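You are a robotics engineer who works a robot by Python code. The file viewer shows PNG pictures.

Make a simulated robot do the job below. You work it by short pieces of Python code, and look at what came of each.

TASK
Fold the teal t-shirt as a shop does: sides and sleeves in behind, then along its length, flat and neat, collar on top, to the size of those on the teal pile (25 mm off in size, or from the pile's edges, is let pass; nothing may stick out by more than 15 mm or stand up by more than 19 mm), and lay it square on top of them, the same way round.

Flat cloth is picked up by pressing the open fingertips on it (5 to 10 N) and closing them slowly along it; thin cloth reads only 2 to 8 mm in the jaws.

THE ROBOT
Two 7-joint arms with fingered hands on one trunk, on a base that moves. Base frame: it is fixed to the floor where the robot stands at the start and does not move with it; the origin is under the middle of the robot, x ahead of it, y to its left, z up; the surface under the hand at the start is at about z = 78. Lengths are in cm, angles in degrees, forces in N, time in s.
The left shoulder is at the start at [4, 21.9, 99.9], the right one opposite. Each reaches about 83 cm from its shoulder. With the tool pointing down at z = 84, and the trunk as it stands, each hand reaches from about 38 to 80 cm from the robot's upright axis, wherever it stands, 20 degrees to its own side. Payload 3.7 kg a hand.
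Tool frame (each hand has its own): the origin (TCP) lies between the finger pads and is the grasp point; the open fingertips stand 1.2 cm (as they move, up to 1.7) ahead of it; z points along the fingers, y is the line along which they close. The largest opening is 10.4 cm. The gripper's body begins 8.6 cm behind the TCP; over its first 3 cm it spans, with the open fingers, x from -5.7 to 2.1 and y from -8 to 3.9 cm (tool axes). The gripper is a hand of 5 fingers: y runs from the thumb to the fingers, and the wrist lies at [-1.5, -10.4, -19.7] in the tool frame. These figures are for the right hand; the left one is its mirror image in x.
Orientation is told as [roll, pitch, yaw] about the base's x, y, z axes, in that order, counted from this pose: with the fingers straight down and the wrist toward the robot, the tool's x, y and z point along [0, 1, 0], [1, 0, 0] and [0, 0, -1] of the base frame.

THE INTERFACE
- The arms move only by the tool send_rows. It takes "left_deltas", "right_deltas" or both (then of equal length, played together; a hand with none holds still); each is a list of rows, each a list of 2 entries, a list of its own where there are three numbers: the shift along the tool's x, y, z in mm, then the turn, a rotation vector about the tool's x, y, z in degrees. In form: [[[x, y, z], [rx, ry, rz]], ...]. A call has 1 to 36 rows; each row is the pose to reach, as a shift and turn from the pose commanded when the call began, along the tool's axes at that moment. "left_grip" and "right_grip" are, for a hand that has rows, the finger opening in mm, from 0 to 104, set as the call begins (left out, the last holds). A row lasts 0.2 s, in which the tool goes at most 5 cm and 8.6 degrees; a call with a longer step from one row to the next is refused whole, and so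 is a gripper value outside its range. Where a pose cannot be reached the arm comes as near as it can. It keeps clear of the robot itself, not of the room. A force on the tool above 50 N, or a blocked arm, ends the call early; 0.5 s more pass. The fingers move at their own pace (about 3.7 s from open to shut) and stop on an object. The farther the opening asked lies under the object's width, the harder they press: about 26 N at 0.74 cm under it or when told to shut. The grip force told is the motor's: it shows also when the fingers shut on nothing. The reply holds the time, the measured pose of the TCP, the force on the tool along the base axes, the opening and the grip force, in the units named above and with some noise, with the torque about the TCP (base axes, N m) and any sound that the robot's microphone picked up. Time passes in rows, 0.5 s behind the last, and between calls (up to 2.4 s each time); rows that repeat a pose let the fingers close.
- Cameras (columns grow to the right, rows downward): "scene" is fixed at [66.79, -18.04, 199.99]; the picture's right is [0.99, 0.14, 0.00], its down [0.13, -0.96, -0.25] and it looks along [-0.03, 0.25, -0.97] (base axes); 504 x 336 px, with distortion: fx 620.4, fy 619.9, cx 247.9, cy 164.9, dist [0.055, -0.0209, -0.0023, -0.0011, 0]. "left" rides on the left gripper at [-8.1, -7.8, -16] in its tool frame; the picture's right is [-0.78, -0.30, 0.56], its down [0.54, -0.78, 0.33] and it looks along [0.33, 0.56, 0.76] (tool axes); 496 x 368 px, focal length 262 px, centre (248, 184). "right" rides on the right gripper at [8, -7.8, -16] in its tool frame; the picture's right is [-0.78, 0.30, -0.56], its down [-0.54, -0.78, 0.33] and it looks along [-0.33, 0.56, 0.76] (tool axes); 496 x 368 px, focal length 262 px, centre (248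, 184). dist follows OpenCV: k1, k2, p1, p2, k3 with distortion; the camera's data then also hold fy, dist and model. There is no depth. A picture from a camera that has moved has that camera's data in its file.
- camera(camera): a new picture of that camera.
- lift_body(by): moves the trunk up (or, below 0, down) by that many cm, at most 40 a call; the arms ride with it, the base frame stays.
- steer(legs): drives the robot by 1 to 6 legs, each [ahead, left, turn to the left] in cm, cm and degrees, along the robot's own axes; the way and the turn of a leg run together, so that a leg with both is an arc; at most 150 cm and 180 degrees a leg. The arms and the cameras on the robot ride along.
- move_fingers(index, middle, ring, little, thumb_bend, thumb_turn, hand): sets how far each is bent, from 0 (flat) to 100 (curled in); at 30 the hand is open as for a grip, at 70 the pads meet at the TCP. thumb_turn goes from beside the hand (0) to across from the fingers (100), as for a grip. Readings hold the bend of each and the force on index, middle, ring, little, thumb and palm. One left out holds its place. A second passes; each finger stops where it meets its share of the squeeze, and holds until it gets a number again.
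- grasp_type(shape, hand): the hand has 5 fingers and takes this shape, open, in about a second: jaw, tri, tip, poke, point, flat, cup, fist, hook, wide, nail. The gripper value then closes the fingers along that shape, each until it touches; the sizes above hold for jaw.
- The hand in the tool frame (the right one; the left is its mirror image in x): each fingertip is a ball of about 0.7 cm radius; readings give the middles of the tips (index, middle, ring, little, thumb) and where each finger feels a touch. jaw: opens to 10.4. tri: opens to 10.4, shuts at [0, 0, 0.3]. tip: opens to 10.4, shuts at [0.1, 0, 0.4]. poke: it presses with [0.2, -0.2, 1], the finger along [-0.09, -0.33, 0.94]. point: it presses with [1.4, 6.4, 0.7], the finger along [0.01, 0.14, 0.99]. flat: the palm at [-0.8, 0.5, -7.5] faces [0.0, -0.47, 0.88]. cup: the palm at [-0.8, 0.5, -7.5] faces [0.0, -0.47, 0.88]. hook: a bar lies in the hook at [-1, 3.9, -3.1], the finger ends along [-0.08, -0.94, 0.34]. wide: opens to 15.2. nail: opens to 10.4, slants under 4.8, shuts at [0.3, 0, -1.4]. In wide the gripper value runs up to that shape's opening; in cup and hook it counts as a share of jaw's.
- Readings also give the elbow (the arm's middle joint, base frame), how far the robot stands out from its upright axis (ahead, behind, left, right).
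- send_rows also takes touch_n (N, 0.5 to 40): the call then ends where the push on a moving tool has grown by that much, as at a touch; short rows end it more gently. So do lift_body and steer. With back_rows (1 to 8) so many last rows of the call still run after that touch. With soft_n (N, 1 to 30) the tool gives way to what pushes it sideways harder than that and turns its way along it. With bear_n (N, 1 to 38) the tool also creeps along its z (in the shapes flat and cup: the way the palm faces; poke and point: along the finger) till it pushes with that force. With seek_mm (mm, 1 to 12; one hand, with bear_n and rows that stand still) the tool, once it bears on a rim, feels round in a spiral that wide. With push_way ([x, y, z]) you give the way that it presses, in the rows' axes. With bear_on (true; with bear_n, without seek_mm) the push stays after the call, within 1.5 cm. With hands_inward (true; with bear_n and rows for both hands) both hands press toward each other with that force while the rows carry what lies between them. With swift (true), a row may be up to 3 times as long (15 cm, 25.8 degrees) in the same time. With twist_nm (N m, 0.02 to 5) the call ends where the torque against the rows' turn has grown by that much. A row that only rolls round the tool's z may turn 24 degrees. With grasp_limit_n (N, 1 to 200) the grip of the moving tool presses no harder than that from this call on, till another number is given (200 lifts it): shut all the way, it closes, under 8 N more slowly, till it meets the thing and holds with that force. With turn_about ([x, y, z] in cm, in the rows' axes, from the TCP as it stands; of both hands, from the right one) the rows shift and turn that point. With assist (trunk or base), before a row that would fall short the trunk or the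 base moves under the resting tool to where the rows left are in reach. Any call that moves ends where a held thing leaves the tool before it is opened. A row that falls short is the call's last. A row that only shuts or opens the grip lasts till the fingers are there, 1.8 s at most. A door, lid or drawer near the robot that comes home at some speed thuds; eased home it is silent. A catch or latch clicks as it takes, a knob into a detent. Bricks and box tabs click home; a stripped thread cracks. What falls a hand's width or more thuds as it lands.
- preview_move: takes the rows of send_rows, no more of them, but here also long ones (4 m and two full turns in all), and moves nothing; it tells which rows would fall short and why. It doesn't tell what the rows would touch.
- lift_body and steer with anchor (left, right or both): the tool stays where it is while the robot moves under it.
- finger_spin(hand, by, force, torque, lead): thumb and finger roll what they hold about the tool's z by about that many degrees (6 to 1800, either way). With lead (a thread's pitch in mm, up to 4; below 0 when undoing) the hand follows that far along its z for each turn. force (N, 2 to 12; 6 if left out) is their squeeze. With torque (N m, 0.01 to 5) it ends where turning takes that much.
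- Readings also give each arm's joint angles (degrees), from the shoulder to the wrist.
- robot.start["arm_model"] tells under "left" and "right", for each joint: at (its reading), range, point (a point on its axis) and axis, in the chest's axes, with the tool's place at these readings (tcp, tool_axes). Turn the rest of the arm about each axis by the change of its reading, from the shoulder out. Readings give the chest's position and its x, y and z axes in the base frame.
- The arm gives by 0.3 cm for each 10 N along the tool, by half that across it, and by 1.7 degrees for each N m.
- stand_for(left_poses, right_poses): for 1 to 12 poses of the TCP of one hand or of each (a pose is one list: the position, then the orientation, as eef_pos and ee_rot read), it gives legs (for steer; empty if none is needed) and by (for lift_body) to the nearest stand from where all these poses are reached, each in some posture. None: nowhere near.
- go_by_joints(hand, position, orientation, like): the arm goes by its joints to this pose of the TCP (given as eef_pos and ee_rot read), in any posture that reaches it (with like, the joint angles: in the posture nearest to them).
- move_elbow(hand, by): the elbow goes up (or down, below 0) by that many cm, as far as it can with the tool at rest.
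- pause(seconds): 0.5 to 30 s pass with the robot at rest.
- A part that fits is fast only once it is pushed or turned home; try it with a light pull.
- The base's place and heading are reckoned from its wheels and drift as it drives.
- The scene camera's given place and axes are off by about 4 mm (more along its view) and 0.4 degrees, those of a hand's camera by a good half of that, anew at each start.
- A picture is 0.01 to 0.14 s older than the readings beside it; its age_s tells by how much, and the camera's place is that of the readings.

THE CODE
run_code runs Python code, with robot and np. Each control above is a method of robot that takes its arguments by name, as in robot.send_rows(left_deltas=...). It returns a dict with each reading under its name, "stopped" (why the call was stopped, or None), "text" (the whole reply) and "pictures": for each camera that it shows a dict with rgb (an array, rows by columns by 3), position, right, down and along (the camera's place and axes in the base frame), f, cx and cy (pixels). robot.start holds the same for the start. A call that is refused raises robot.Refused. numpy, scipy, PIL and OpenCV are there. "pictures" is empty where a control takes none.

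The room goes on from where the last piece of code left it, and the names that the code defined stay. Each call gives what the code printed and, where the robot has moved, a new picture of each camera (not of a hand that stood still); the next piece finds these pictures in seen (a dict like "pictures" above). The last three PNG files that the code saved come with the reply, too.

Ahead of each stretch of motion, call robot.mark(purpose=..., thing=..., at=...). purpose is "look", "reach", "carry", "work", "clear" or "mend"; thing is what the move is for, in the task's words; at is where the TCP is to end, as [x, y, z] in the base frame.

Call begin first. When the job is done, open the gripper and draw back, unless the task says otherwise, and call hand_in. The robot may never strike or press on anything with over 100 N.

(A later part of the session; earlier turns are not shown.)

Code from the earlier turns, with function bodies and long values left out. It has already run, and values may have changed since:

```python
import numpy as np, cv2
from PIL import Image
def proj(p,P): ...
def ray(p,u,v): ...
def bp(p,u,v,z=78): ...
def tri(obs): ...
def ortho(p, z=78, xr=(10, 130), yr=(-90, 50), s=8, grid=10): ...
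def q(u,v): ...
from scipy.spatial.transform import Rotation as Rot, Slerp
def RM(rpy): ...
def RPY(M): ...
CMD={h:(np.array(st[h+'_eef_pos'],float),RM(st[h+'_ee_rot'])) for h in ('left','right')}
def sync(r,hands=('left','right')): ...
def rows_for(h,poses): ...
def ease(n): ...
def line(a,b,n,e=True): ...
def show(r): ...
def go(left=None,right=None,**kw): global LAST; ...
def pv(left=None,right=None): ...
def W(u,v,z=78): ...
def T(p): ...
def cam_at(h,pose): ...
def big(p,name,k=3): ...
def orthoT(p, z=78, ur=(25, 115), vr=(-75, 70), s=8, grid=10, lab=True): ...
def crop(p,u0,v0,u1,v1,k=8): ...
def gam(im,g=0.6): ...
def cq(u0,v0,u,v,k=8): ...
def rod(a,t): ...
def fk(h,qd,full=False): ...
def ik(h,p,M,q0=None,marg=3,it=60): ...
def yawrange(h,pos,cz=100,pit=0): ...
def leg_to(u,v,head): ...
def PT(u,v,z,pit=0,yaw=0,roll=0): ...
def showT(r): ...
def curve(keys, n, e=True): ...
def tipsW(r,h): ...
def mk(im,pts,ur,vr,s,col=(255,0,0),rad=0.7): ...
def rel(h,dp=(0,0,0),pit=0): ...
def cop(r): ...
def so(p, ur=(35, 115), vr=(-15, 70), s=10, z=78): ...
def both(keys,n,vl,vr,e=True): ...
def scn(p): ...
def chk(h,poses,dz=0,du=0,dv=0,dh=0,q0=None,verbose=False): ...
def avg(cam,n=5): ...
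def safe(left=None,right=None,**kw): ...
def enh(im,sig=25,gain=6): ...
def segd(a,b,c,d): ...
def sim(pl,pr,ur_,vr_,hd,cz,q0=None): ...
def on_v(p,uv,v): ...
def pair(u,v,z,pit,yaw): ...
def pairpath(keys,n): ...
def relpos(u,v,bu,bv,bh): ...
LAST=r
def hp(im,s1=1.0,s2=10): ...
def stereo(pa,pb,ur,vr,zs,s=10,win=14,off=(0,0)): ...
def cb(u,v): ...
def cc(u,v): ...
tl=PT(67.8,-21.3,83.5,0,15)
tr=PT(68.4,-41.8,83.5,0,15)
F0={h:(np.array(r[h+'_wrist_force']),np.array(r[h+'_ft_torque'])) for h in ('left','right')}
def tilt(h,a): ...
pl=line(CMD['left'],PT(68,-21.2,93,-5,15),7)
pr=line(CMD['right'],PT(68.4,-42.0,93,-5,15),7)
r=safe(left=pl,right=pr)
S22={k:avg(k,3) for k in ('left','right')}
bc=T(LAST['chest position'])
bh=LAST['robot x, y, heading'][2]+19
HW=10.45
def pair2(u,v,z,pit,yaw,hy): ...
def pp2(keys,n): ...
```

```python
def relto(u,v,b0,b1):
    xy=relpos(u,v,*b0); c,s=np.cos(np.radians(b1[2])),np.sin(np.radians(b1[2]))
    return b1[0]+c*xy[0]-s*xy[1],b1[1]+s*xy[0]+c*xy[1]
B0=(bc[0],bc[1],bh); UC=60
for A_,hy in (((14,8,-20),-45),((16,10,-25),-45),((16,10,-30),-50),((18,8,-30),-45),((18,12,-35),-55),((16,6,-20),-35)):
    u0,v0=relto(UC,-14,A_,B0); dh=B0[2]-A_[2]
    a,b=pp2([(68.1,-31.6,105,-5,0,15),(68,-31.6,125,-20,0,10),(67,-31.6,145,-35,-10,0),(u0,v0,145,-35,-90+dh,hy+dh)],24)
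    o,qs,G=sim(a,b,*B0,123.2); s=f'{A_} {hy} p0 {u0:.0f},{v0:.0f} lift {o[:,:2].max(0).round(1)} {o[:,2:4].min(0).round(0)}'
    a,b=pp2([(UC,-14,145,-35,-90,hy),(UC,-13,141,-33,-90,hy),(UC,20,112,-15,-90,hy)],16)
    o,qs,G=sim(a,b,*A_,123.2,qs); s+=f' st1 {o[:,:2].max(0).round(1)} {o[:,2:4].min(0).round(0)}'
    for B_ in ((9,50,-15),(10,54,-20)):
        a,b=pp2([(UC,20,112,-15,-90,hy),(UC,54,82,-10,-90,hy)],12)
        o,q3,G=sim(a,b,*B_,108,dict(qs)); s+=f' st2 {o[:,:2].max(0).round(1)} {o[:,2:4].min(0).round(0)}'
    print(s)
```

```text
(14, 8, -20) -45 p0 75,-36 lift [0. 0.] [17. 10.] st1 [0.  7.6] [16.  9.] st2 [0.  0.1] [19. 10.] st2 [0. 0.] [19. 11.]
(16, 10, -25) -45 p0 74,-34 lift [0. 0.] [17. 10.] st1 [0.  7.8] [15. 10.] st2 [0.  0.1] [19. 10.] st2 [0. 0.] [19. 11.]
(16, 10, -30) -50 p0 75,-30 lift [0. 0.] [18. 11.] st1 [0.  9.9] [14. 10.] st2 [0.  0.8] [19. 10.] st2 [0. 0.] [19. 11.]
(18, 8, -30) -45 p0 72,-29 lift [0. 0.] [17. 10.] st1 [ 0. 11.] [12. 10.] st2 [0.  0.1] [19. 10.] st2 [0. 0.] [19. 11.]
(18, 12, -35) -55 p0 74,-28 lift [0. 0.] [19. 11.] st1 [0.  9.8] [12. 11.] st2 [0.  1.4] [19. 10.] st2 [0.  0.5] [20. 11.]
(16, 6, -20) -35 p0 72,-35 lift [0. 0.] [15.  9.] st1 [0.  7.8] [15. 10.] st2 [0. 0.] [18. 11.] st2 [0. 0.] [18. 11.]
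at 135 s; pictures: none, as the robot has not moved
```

```python
for A_,hy,v1 in (((14,16,-15),-45,16),((12,18,-15),-45,18),((14,20,-15),-45,18),((14,20,-20),-45,18),((12,16,-10),-40,16),((14,22,-15),-40,20)):
    u0,v0=relto(UC,-14,A_,B0); dh=B0[2]-A_[2]
    a,b=pp2([(68.1,-31.6,105,-5,0,15),(68,-31.6,125,-20,0,10),(67,-33,145,-35,-10,0),(u0,v0,145,-35,-90+dh,hy+dh)],24)
    o,qs,G=sim(a,b,*B0,123.2); s=f'{A_} {hy} p0 {u0:.0f},{v0:.0f} lift {o[:,:2].max(0).round(1)} {o[:,2:4].min(0).round(0)}'
    a,b=pp2([(UC,-14,145,-35,-90,hy),(UC,-13,141,-33,-90,hy),(UC,v1,115,-10,-90,hy)],16)
    o,qs,G=sim(a,b,*A_,123.2,qs); s+=f' st1 {o[:,:2].max(0).round(1)} {o[:,2:4].min(0).round(0)} {qs["right"].round(0)}'
    print(s)
```

```text
(14, 16, -15) -45 p0 75,-48 lift [0. 0.] [17. 10.] st1 [0. 0.] [17. 10.] [127. -14. -96. 101. -87. 106. -42.]
(12, 18, -15) -45 p0 77,-50 lift [0. 0.] [17. 10.] st1 [0. 0.] [17. 10.] [124. -14. -96.  98. -91. 107. -46.]
(14, 20, -15) -45 p0 76,-52 lift [0. 0.] [17. 10.] st1 [0. 0.] [17. 10.] [126. -10. -96. 105. -89. 107. -42.]
(14, 20, -20) -45 p0 78,-48 lift [0. 0.] [17. 10.] st1 [0. 0.] [17. 10.] [126. -14. -95. 102. -90. 105. -45.]
(12, 16, -10) -40 p0 75,-52 lift [0.1 0. ] [16. 10.] st1 [0. 0.] [16. 10.] [125.  -8. -98. 104. -91. 105. -45.]
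(14, 22, -15) -40 p0 76,-54 lift [1.1 0. ] [16. 10.] st1 [0.5 0. ] [16. 10.] [126.  -8. -95. 108. -91. 105. -45.]
at 135 s; pictures: none, as the robot has not moved
```

```python
A_=(14,16,-15); HY=-45
robot.mark(purpose='mend',thing='teal t-shirt, back onto the table to refold',at=W(49.5,54,81.5).round(1).tolist())
r=robot.lift_body(by=12); LAST=r; sync(r); z0=r['left_eef_pos'][2]
pl,pr=pp2([(68.1,-31.6,z0,-4.5,0,15),(69,-31.6,125,-20,0,10),(68,-32,148,-35,-3,0)],24)
r=safe(left=pl,right=pr); showT(r)
S23={k:avg(k,3) for k in ('left','right')}
Image.fromarray(np.hstack([gam(S23['left']['rgb'],0.5),gam(S23['right']['rgb'],0.5)])).resize((1488,552),Image.BICUBIC).save('a.png')
```

```text
t 143.2 stopped None
left [ 68.35 -21.33 148.19] [ -0.1 -35.3   0.1] F [ 1.   0.5 -0.3] gap 0.0 gf 26.2 ff [0.0, 0.0, 0.0, 0.1, 0.1, 0.1] q [145.6, 28.8, -82.2, 99.9, 73.7, -97.2, 71.5] elb [ 48.   7. 147.]
right [ 67.18 -42.38 148.16] [  0.3 -35.4   0. ] F [ 0.2  0.6 -0.4] gap 0.28 gf 26.1 ff [0.0, 0.1, 0.0, 0.0, 0.0, 0.0] q [148.0, 39.8, -87.2, 102.8, -99.6, 81.2, -118.8] elb [ 38. -68. 145.]
base [ 24.4 -26.1] -5.6 chest [ 24.5 -26.1 122.9] out [47.0, 29.0, 42.0, 47.0]
at 146 s; pictures: scene, right, left, a.png
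```

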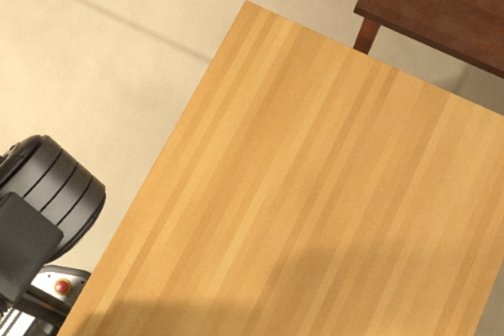

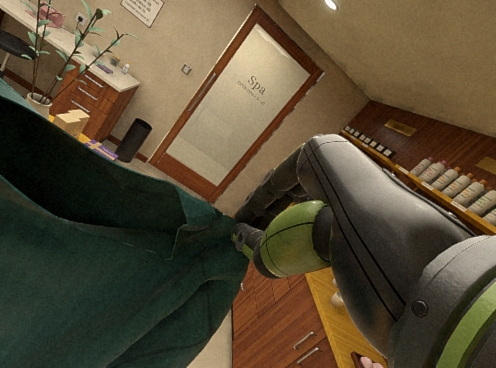

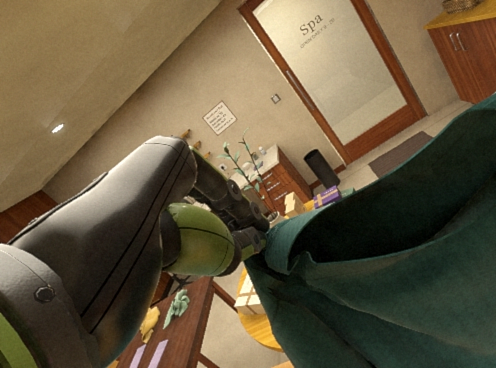

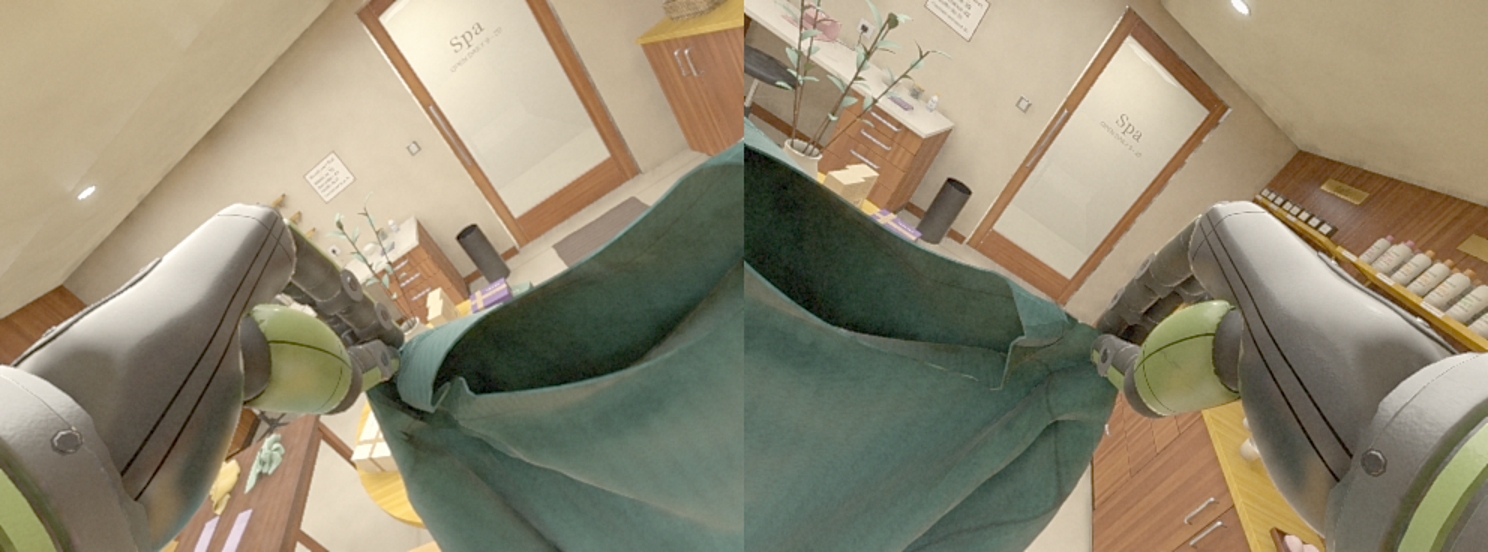

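```python
B0=(24.5,-26.1,-5.6); u0,v0=relto(UC,-14,A_,B0); dh=B0[2]-A_[2]
pl,pr=pp2([(67.8,-31.9,148.1,-35.3,-3,0),(u0,v0,148,-37,-90+dh,HY+dh)],22)
r=safe(left=pl,right=pr); showT(r)
lg=leg_to(*A_); print(lg)
r=robot.steer(legs=[lg]); LAST=r; sync(r); showT(r)
```

```text
t 152.2 stopped None
left [ 84.96 -46.11 148.33] [  0.  -37.4 -35.2] F [ 0.1  1.3 -0.4] gap 0.0 gf 25.6 ff [0.1, 0.0, 0.0, 0.0, 0.1, 0.1] q [127.1, -6.9, -80.0, 37.2, 81.6, -51.9, 25.9] elb [ 55. -13. 142.]
right [ 64.16 -49.86 148.14] [  0.1 -37.2 -35.4] F [ 0.9  0.2 -0.5] gap 0.28 gf 25.7 ff [0.1, 0.1, 0.0, 0.0, 0.0, 0.0] q [157.1, 32.9, -97.8, 102.9, -105.9, 107.6, -101.1] elb [ 36. -65. 148.]
base [ 24.4 -26.1] -5.6 chest [ 24.7 -26.2 122.9] out [65.0, 29.0, 28.0, 44.0]
[-17.8, 39.6, -9.4]
t 155.7 stopped None
left [ 70.44 -14.16 148.4 ] [ -0.1 -37.4 -44.9] F [-0.2  1.3 -0.4] gap 0.0 gf 26.1 ff [0.0, 0.1, 0.0, 0.0, 0.0, 0.0] q [127.1, -6.9, -80.0, 37.0, 81.6, -51.9, 25.9] elb [ 46.  24. 142.]
right [ 49.28 -14.21 148.18] [  0.  -37.3 -45.1] F [ 0.4 -0.4 -0.4] gap 0.28 gf 26.1 ff [0.0, 0.1, 0.0, 0.1, 0.0, 0.0] q [157.2, 32.8, -97.8, 102.8, -105.9, 107.7, -101.1] elb [ 19. -24. 148.]
base [14.1 15.8] -15.3 chest [ 14.4  15.6 122.9] out [65.0, 29.0, 28.0, 44.0]
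at 156 s; pictures: scene, right, left
```

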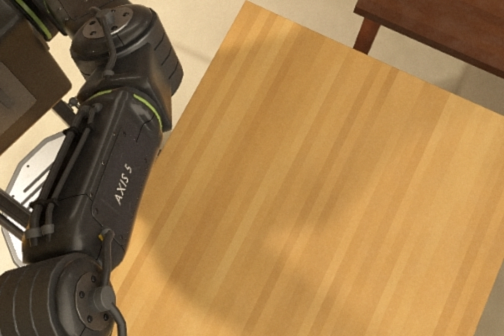

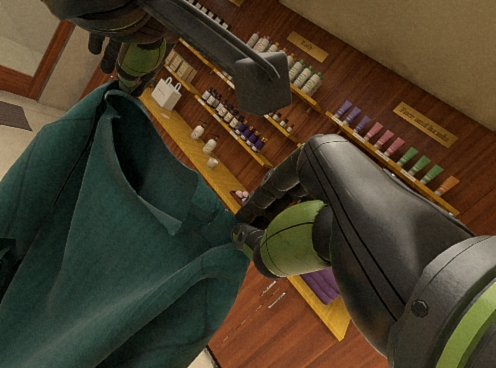

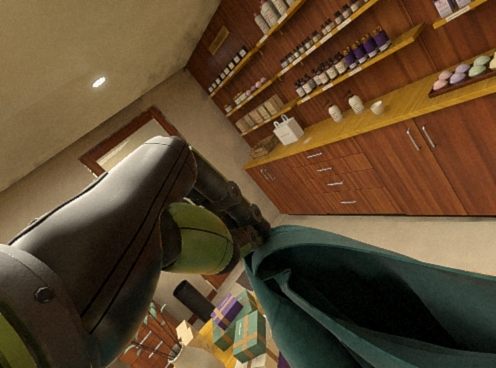

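```python
S24={k:avg(k,6) for k in ('right',)}
Image.fromarray(gam(crop(S24['right'],0,50,290,368,4),0.42)).save('a.png')
```

```text
at 159 s; pictures: a.png
```

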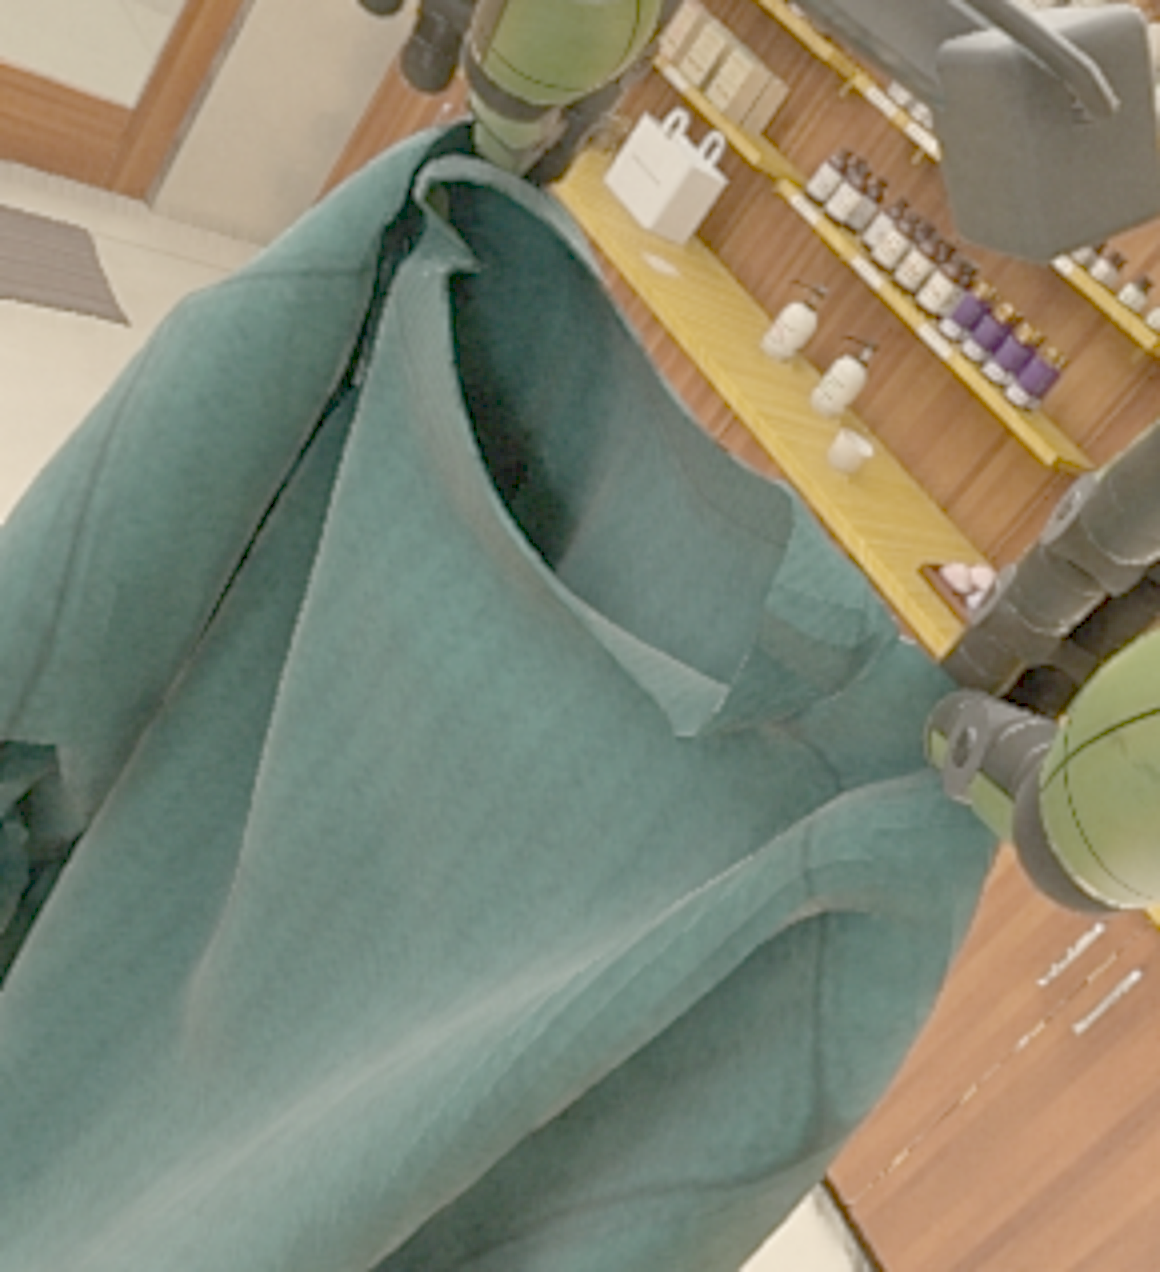

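```python
HW=10.6
pl,pr=pp2([(59.9,-14.2,148.2,-37.3,-90,-45),(60,-9,142,-33,-90,-45),(60,17,117,-11,-90,-45)],22)
r=safe(left=pl,right=pr); showT(r)
```

```text
t 164.2 stopped None
left [ 70.65  16.89 116.91] [ -0.1 -11.2 -45. ] F [-0.2  0.5 -0.4] gap 0.0 gf 26.3 ff [0.1, 0.1, 0.0, 0.1, 0.0, 0.1] q [107.9, 53.2, -91.6, 105.7, 82.4, -55.6, 28.9] elb [ 49.  54. 129.]
right [ 49.48  16.88 117.03] [  0.1 -11.  -45.2] F [ 0.6  0.  -0.4] gap 0.28 gf 25.9 ff [0.0, 0.1, 0.1, 0.1, 0.1, 0.0] q [134.8, -15.5, -96.3, 98.8, -81.4, 103.1, -44.1] elb [ 36.  -2. 144.]
base [14.1 15.8] -15.3 chest [ 14.5  15.9 122.9] out [58.0, 29.0, 53.0, 28.0]
at 165 s; pictures: scene, right, left
```

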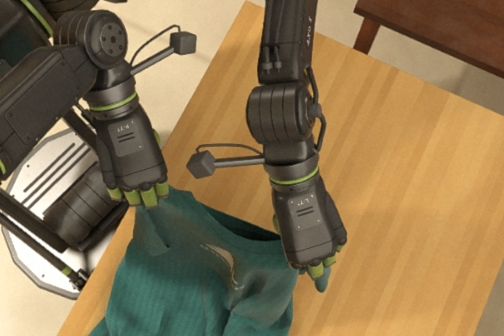

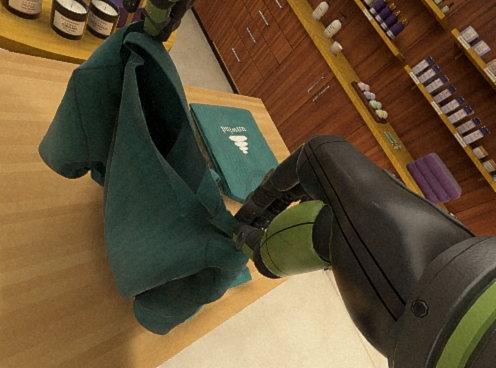

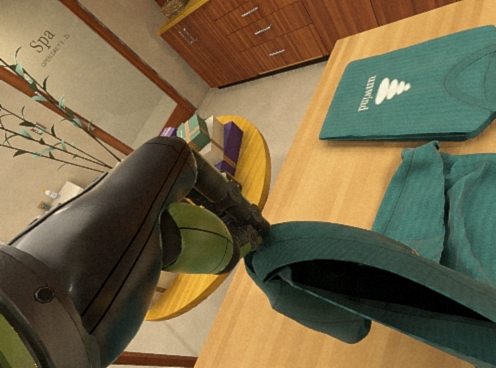

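```python
B_=(10,52,-18)
a,b=pp2([(60,17,117,-11,-90,-45),(60,55,82,-10,-90,-45)],12)
o,q3,G=sim([pair2(60,17,117,-11,-90,-45)[0]]+a,[pair2(60,17,117,-11,-90,-45)[1]]+b,*B_,122.9); print(o[:,:2].max(0).round(1),o[:,2:4].min(0).round(0),q3)
if o[:,:2].max()<0.3:
    r=robot.steer(legs=[leg_to(*B_)],anchor='both'); LAST=r; sync(r); showT(r)
```

```text
[0.1 0. ] [19.  9.] {'left': array([  72.34235574,   47.38419315, -108.45212226,   84.00868143,
         37.54243454,  -15.84916016,   51.20685522]), 'right': array([  57.12840858,  -22.        , -107.7769335 ,   71.65053835,
       -154.63574895,  107.19907182,  -52.98209712])}
t 173.7 stopped None
left [ 70.65  16.42 116.89] [  0.2 -11.2 -45. ] F [-0.1  0.7 -0.7] gap 0.0 gf 25.8 ff [0.0, 0.1, 0.0, 0.0, 0.0, 0.0] q [102.0, -19.4, -87.2, 18.6, 83.7, -53.1, 14.5] elb [ 44.  51. 129.]
right [ 49.32  16.58 116.92] [ -0.1 -11.1 -45.2] F [ 0.5  0.1 -0.4] gap 0.28 gf 25.8 ff [0.0, 0.1, 0.1, 0.0, 0.1, 0.1] q [133.3, 43.0, -116.7, 121.6, -109.2, 87.1, -78.5] elb [ 18.   5. 139.]
base [ 9.8 51.9] -18.0 chest [ 10.3  51.5 122.8] out [73.0, 29.0, 29.0, 50.0]
at 174 s; pictures: scene, right, left
```

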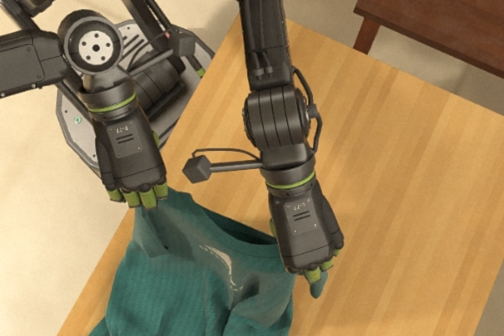

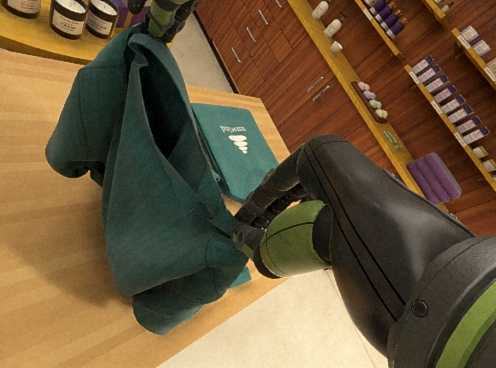

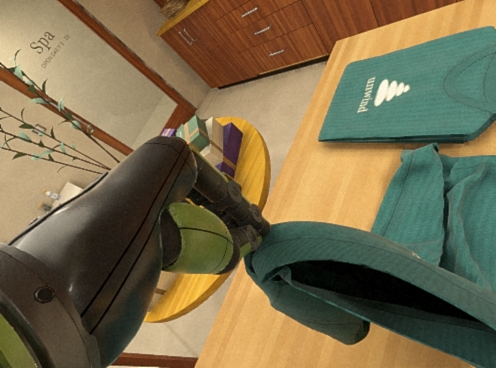

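```python
pl=curve([CMD['left'],PT(71,35,101,-10,-45),PT(71.6,53.5,83.5,-10,-45)],22); pr=curve([CMD['right'],PT(49.3,35,101,-10,-45),PT(49,53.5,83.5,-10,-45)],22)
r=safe(left=pl,right=pr); showT(r)
S25={k:avg(k,4) for k in ('left','right','scene')}
Image.fromarray(gam(so(S25['scene'],ur=(30,95),vr=(-15,66),s=12,z=79))).save('a.png')
```

```text
t 179.2 stopped None
left [71.49 53.86 83.34] [ -0.2 -10.  -45. ] F [-1.3  0.2  0. ] gap 0.0 gf 26.7 ff [0.0, 0.0, 0.0, 0.1, 0.0, 0.1] q [73.4, 47.2, -106.4, 84.8, 43.1, -18.1, 45.8] elb [ 48.  85. 116.]
right [49.   53.7  83.53] [ -0.2 -10.3 -44.8] F [ 1.4 -0.6 -0.4] gap 0.0 gf 25.7 ff [0.0, 0.0, 0.0, 0.0, 0.0, 0.1] q [57.2, -18.9, -104.8, 78.5, -156.9, 111.9, -54.2] elb [ 34.  34. 107.]
base [ 9.8 51.9] -18.0 chest [ 10.4  51.9 122.8] out [62.0, 29.0, 51.0, 28.0]
at 180 s; pictures: scene, right, left, a.png
```

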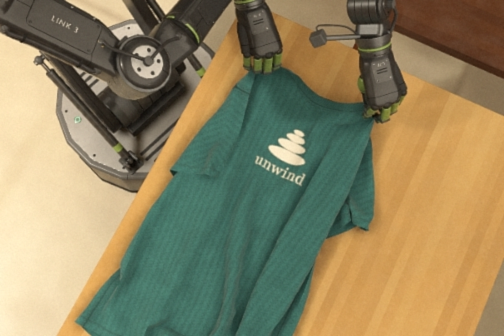

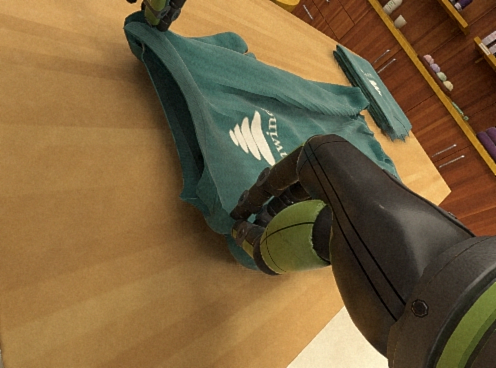

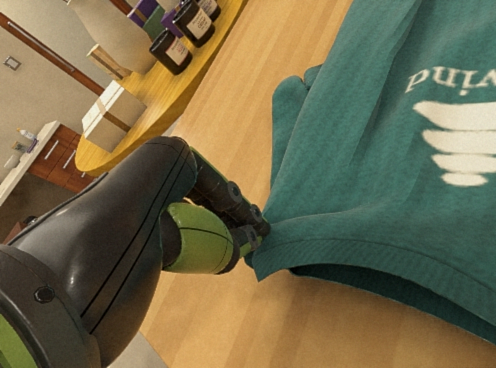

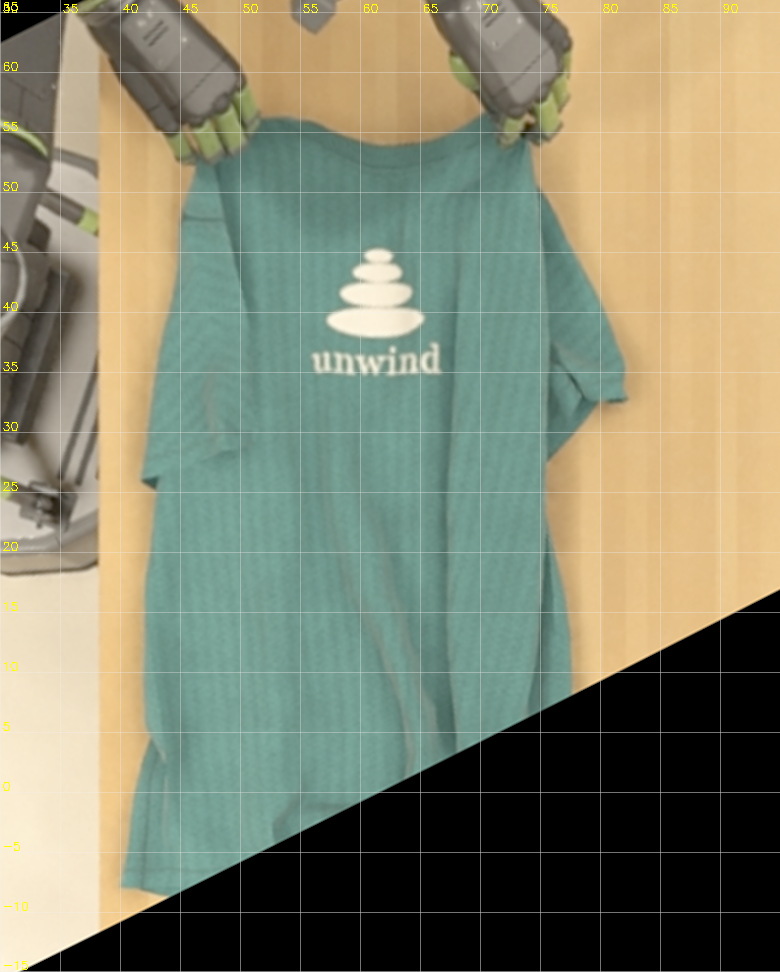

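```python
pl=[CMD['left']]*4+curve([CMD['left'],PT(71.6,55,88,-10,-45),PT(74,56,104,-5,-45)],9); pr=[CMD['right']]*4+curve([CMD['right'],PT(49,54,88,-10,-45),PT(49,46,104,-5,-45)],9)
robot.mark(purpose='clear',thing='teal t-shirt',at=pr[-1][0].round(1).tolist())
r=safe(left=pl,right=pr,left_grip=30,right_grip=30); showT(r)
S26={k:avg(k,8) for k in ('left','right','scene')}
ur,vr_=(32,92),(-20,66)
Image.fromarray(np.hstack([gam(so(S26['scene'],ur=ur,vr=vr_,s=11,z=79))]+[gam(orthoT(S26[h],ur=ur,vr=vr_,s=11,z=79,grid=5)) for h in ('left','right')])).save('a.png')
```

```text
t 183.9 stopped None
left [ 73.88  56.23 103.86] [  0.  -5. -45.] F [ 0.4  0.6 -0.5] gap 3.0 gf 0.0 ff [0.0, 0.0, 0.0, 0.0, 0.0, 0.0] q [106.1, 52.2, -113.3, 90.8, 90.1, -38.2, 14.1] elb [ 47.  88. 128.]
right [ 49.06  46.2  104.  ] [  0.1  -5.2 -45.2] F [-0.3  0.1 -0.1] gap 2.74 gf 0.2 ff [0.0, 0.0, 0.0, 0.0, 0.0, 0.0] q [97.3, -5.0, -95.4, 106.0, -114.3, 113.0, -46.6] elb [ 38.  25. 127.]
base [ 9.8 51.9] -18.0 chest [ 10.4  51.9 122.7] out [66.0, 29.0, 53.0, 28.0]
at 184 s; pictures: scene, right, left, a.png
```

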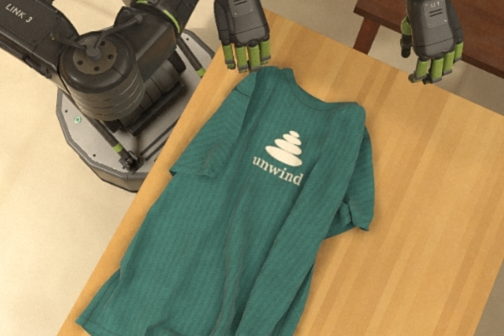

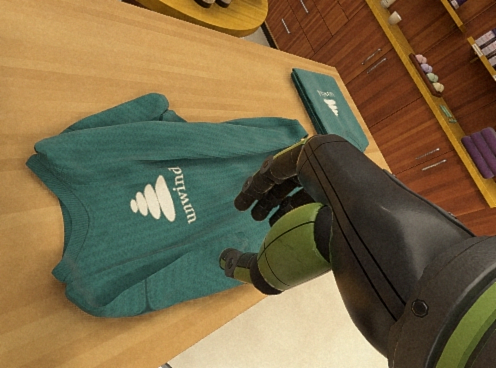

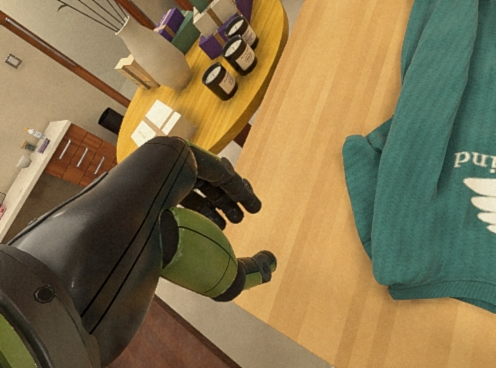

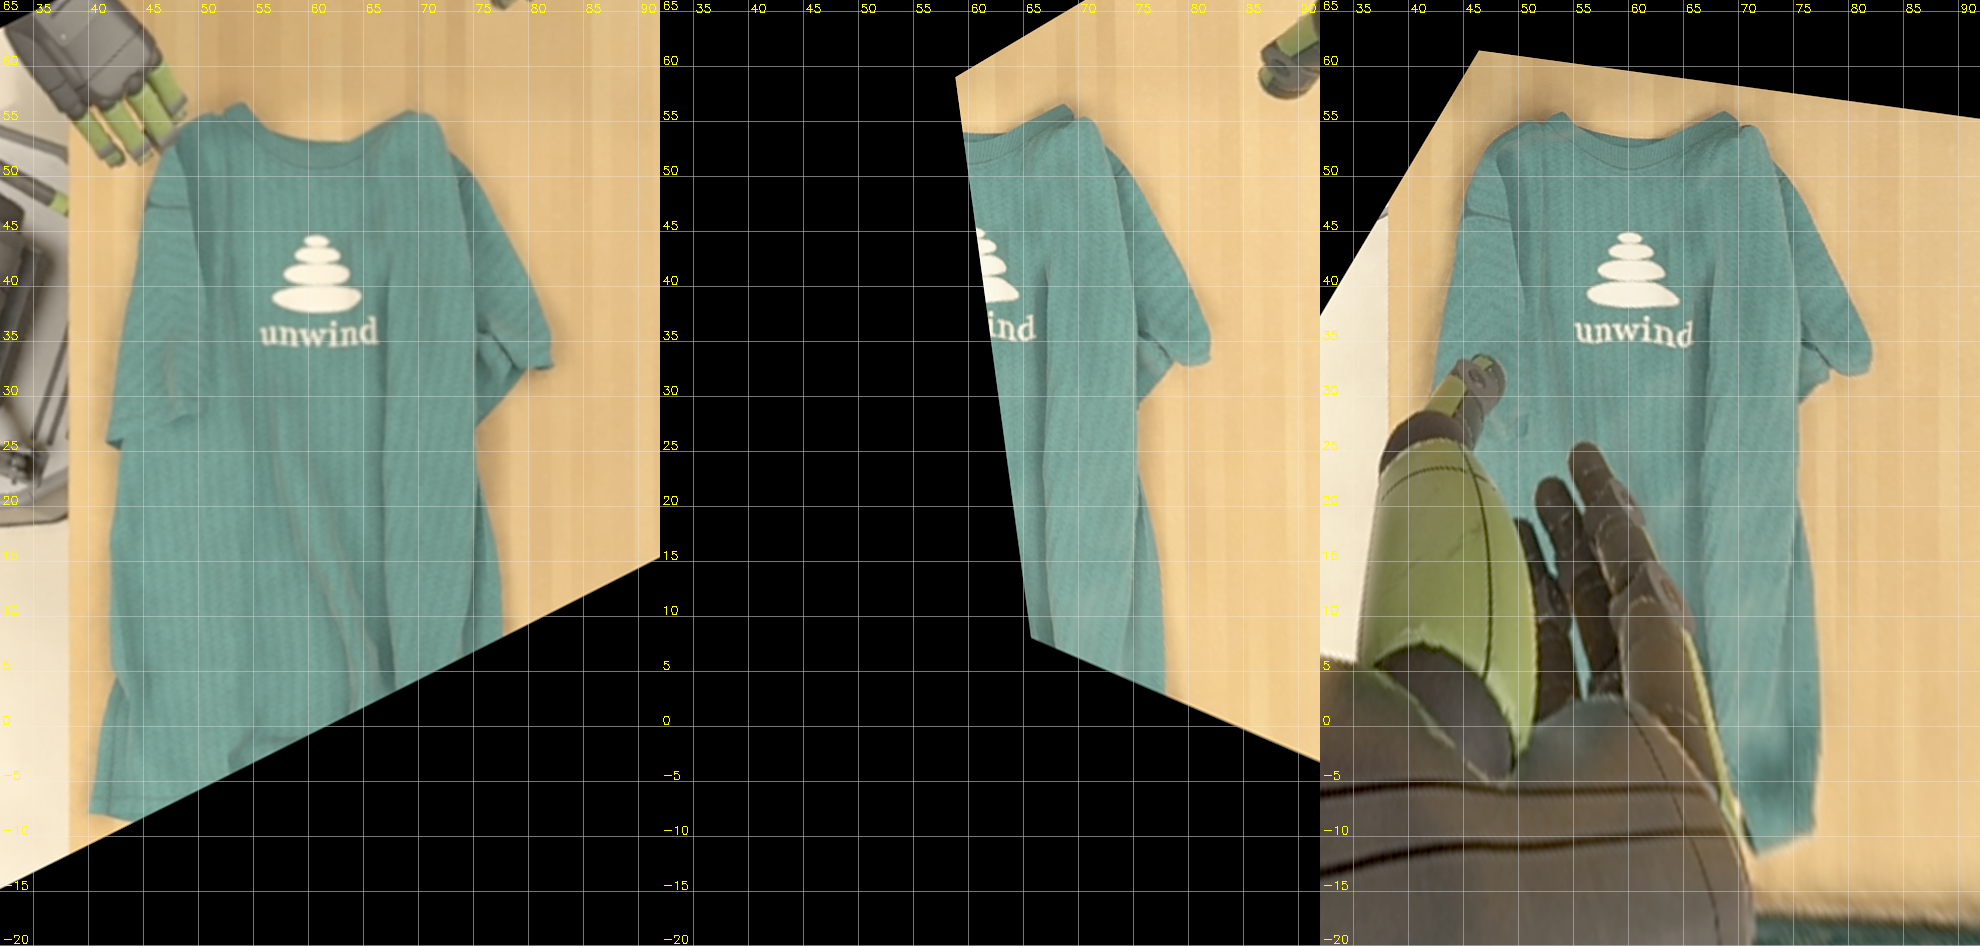

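```python
robot.mark(purpose='mend',thing='teal t-shirt, spread it from its far seam',at=W(75,-6,79.5).round(1).tolist())
r=robot.steer(legs=[leg_to(12,20,0)]); r=robot.lift_body(by=-11); LAST=r; sync(r); showT(r)
pl=line(CMD['left'],PT(77,42,87,0.8,-60),12); pr=curve([CMD['right'],PT(62,6,94,0,-12),PT(71,-6,89,0.6,-5)],12)
r=safe(left=pl,right=pr); showT(r)
S27={k:avg(k,6) for k in ('left','right')}
Image.fromarray(np.hstack([gam(crop(S27['left'],180,60,496,368,3),0.5),gam(crop(S27['right'],0,60,316,368,3),0.5)])).save('a.png')
Image.fromarray(np.hstack([mk(gam(orthoT(S27['left'],ur=(62,92),vr=(25,58),s=24,z=79,grid=5)),tipsW(r,'left'),(62,92),(25,58),24),mk(gam(orthoT(S27['right'],ur=(56,86),vr=(-18,15),s=24,z=79,grid=5)),tipsW(r,'right'),(56,86),(-18,15),24)])).save('b.png')
```

```text
t 188.6 stopped None
left [71.21 44.11 92.92] [  0.   -5.  -26.6] F [ 0.2  0.4 -0.4] gap 3.0 gf 0.0 ff [0.2, 0.0, 0.1, 0.0, 0.0, 0.0] q [105.3, 52.2, -112.7, 90.7, 89.6, -38.3, 14.2] elb [ 36.  66. 117.]
right [50.93 26.78 93.06] [  0.1  -5.2 -26.8] F [-0.3  0.3  0. ] gap 2.74 gf 0.0 ff [0.0, 0.1, 0.1, 0.1, 0.1, 0.0] q [96.8, -4.9, -95.5, 105.8, -114.9, 112.9, -46.9] elb [ 47.   3. 116.]
base [12.  20.1] 0.4 chest [ 12.3  20.  112. ] out [66.0, 37.0, 53.0, 28.0]
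t 192.0 stopped None
left [77.11 41.92 86.97] [  0.2   0.8 -60. ] F [ 0.4  0.4 -0.6] gap 3.0 gf 0.2 ff [0.0, 0.1, 0.0, 0.0, 0.1, 0.0] q [86.6, 30.4, -93.6, 44.1, 121.1, -60.8, -56.0] elb [ 44.  56. 110.]
right [71.02 -6.07 88.88] [ 0.3  0.6 -5. ] F [-0.3  0.3  0. ] gap 2.74 gf 0.1 ff [0.1, 0.0, 0.1, 0.0, 0.0, 0.0] q [97.7, 50.1, -106.2, 94.2, -117.5, 57.4, -119.4] elb [ 38. -25. 114.]
base [12.  20.1] 0.4 chest [ 12.4  19.7 111.7] out [72.0, 37.0, 42.0, 52.0]
at 192 s; pictures: scene, right, left, a.png, b.png
```

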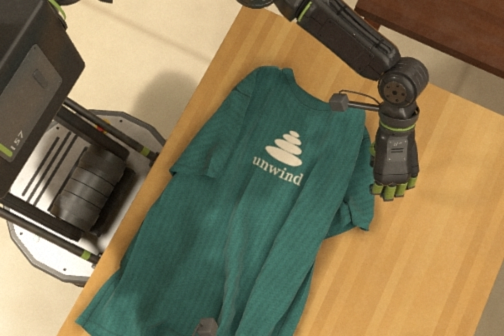

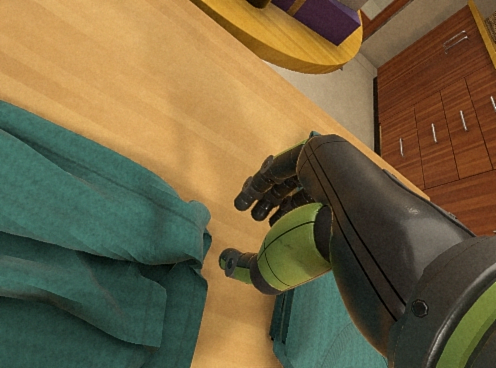

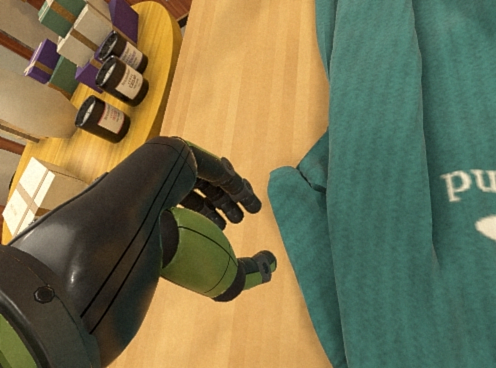

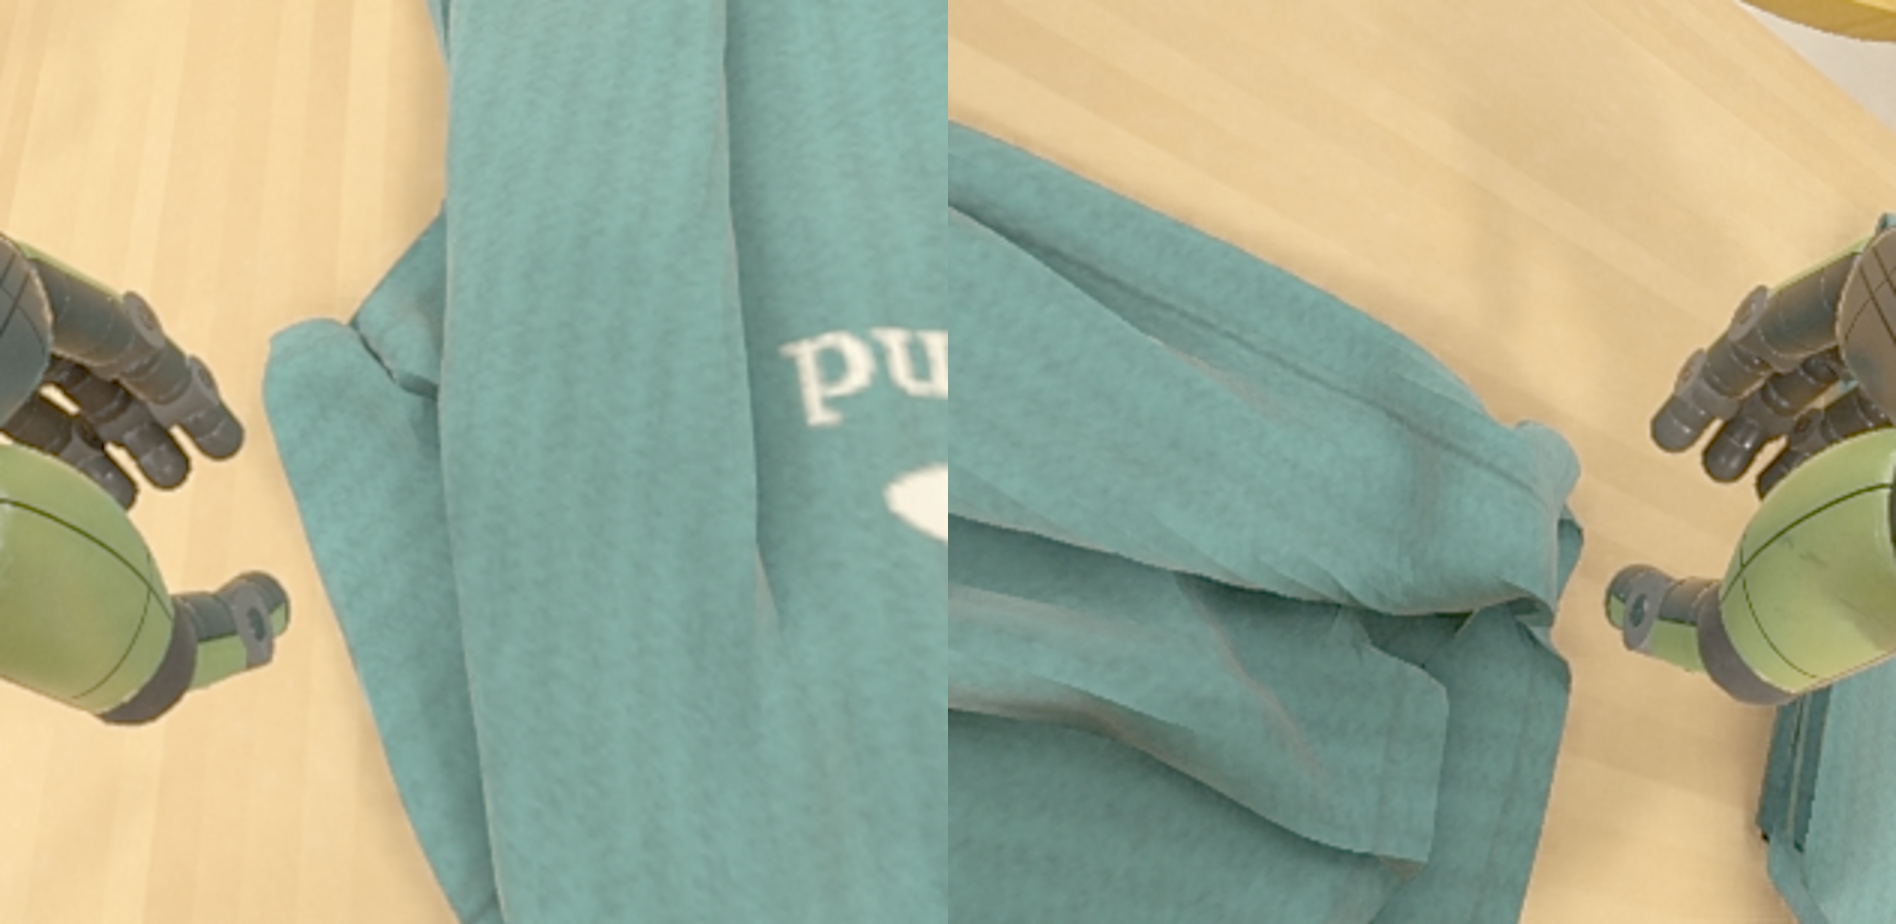

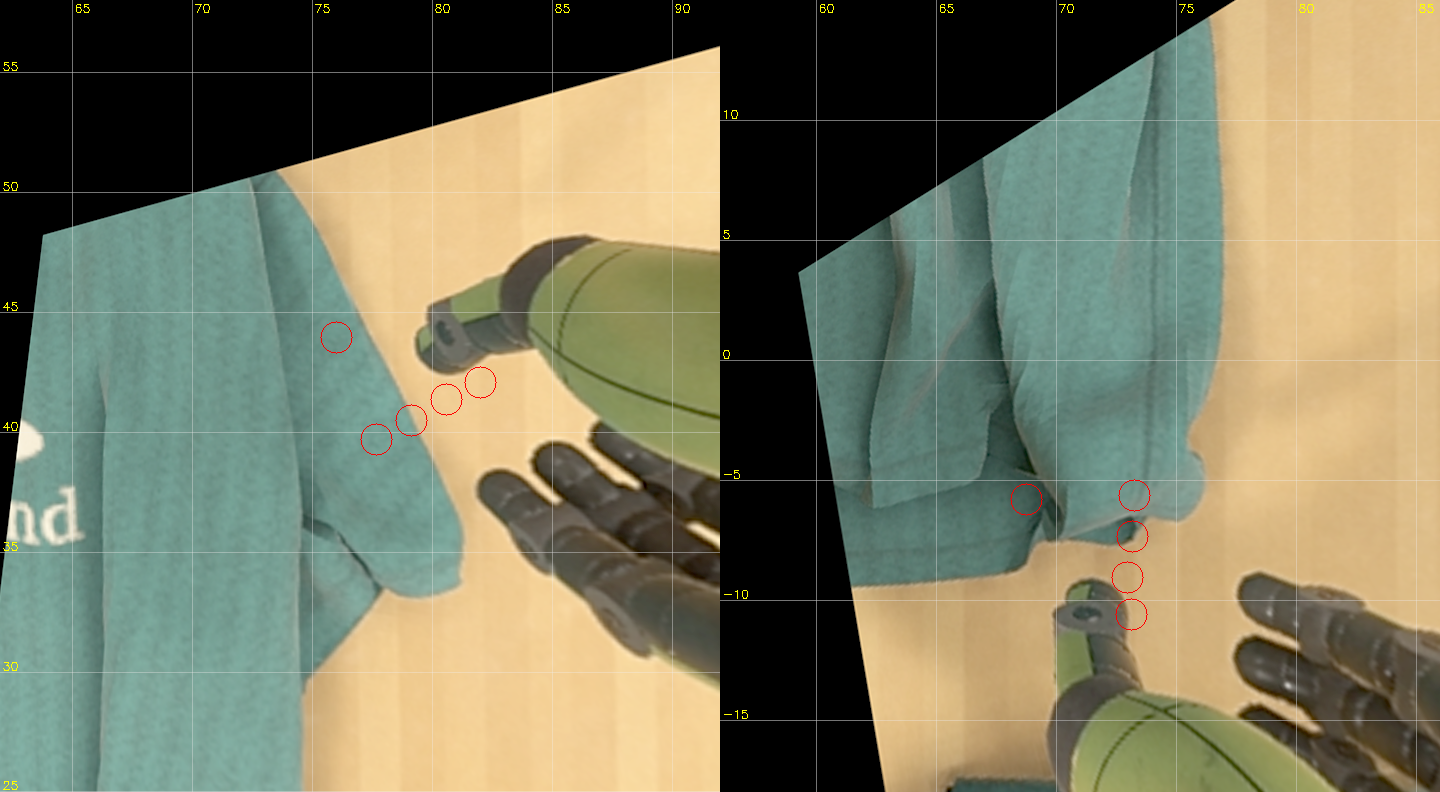

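```python
tl=PT(76.7,41.8,80.6,0.8,-62); tr=PT(73.7,-2.3,80.9,0.6,0)
r=safe(left=line(CMD['left'],tl,6),right=line(CMD['right'],tr,6),left_grip=28,right_grip=24)
r=go(left=[CMD['left']]*9,right=[CMD['right']]*9,bear_n=6.5); showT(r); cop(r)
if all(r[h+'_wrist_force'][2]>4.5 for h in ('left','right')):
    r=go(left=[CMD['left']]*7,right=[CMD['right']]*7,bear_n=6.5,left_grip=0,right_grip=0); showT(r); cop(r)
    pl=line(CMD['left'],PT(79,44,92,0,-50),9); pr=line(CMD['right'],PT(76,-4,90,0,0),9)
    r=safe(left=pl,right=pr); showT(r)
```

```text
t 197.0 stopped None
left [76.8  41.88 79.03] [  0.    0.7 -61.6] F [0.3 1.2 7.2] gap 2.76 gf 0.0 ff [0.0, 0.1, 0.0, 0.0, 0.0, 0.1] q [78.2, 25.9, -92.2, 34.7, 123.8, -58.1, -66.4] elb [ 45.  54. 106.]
right [73.72 -2.37 79.33] [ 0.2  0.5 -0.3] F [-0.3 -0.   7.3] gap 2.26 gf 0.0 ff [0.0, 0.0, 0.1, 0.0, 0.1, 0.0] q [87.3, 39.8, -109.3, 81.8, -123.3, 45.7, -117.9] elb [ 42. -21. 110.]
base [12.  20.1] 0.4 chest [ 12.2  19.8 111.6] out [72.0, 37.0, 40.0, 48.0]
left cop u,v -0.3 -2.2 Fz 7.2
right cop u,v -2.2 -0.5 Fz 7.3
t 200.3 stopped None
left [76.86 41.82 79.12] [  0.1   0.8 -61.7] F [1.2 1.1 6.9] gap 0.0 gf 26.1 ff [0.0, 0.1, 0.0, 0.0, 0.0, 0.1] q [78.3, 25.8, -92.2, 34.7, 123.6, -58.1, -66.3] elb [ 45.  54. 106.]
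right [73.76 -2.41 79.25] [ 0.1  0.4 -0.3] F [-0.5 -0.9  5.9] gap 0.0 gf 26.1 ff [0.0, 0.1, 0.0, 0.1, 0.1, 0.1] q [87.2, 39.8, -109.3, 81.8, -123.6, 45.7, -117.7] elb [ 42. -21. 110.]
base [12.  20.1] 0.4 chest [ 12.2  19.7 111.6] out [72.0, 37.0, 40.0, 48.0]
left cop u,v -0.4 -1.2 Fz 6.9
right cop u,v 0.8 -0.8 Fz 5.9
t 202.8 stopped None
left [78.96 44.02 91.53] [ -0.2   0.1 -50.3] F [ 0.6  0.2 -0.6] gap 0.0 gf 25.9 ff [0.0, 0.1, 0.1, 0.0, 0.0, 0.0] q [91.4, 31.2, -94.3, 42.5, 119.4, -60.9, -46.6] elb [ 44.  57. 112.]
right [75.96 -3.92 89.64] [-0.1  0.   0.1] F [-0.4  0.4 -0.4] gap 0.0 gf 26.7 ff [0.0, 0.0, 0.0, 0.0, 0.1, 0.0] q [97.1, 41.7, -105.3, 80.6, -110.7, 53.0, -130.8] elb [ 41. -22. 114.]
base [12.  20.1] 0.4 chest [ 12.4  19.7 111.6] out [73.0, 37.0, 43.0, 49.0]
at 203 s; pictures: scene, right, left
```

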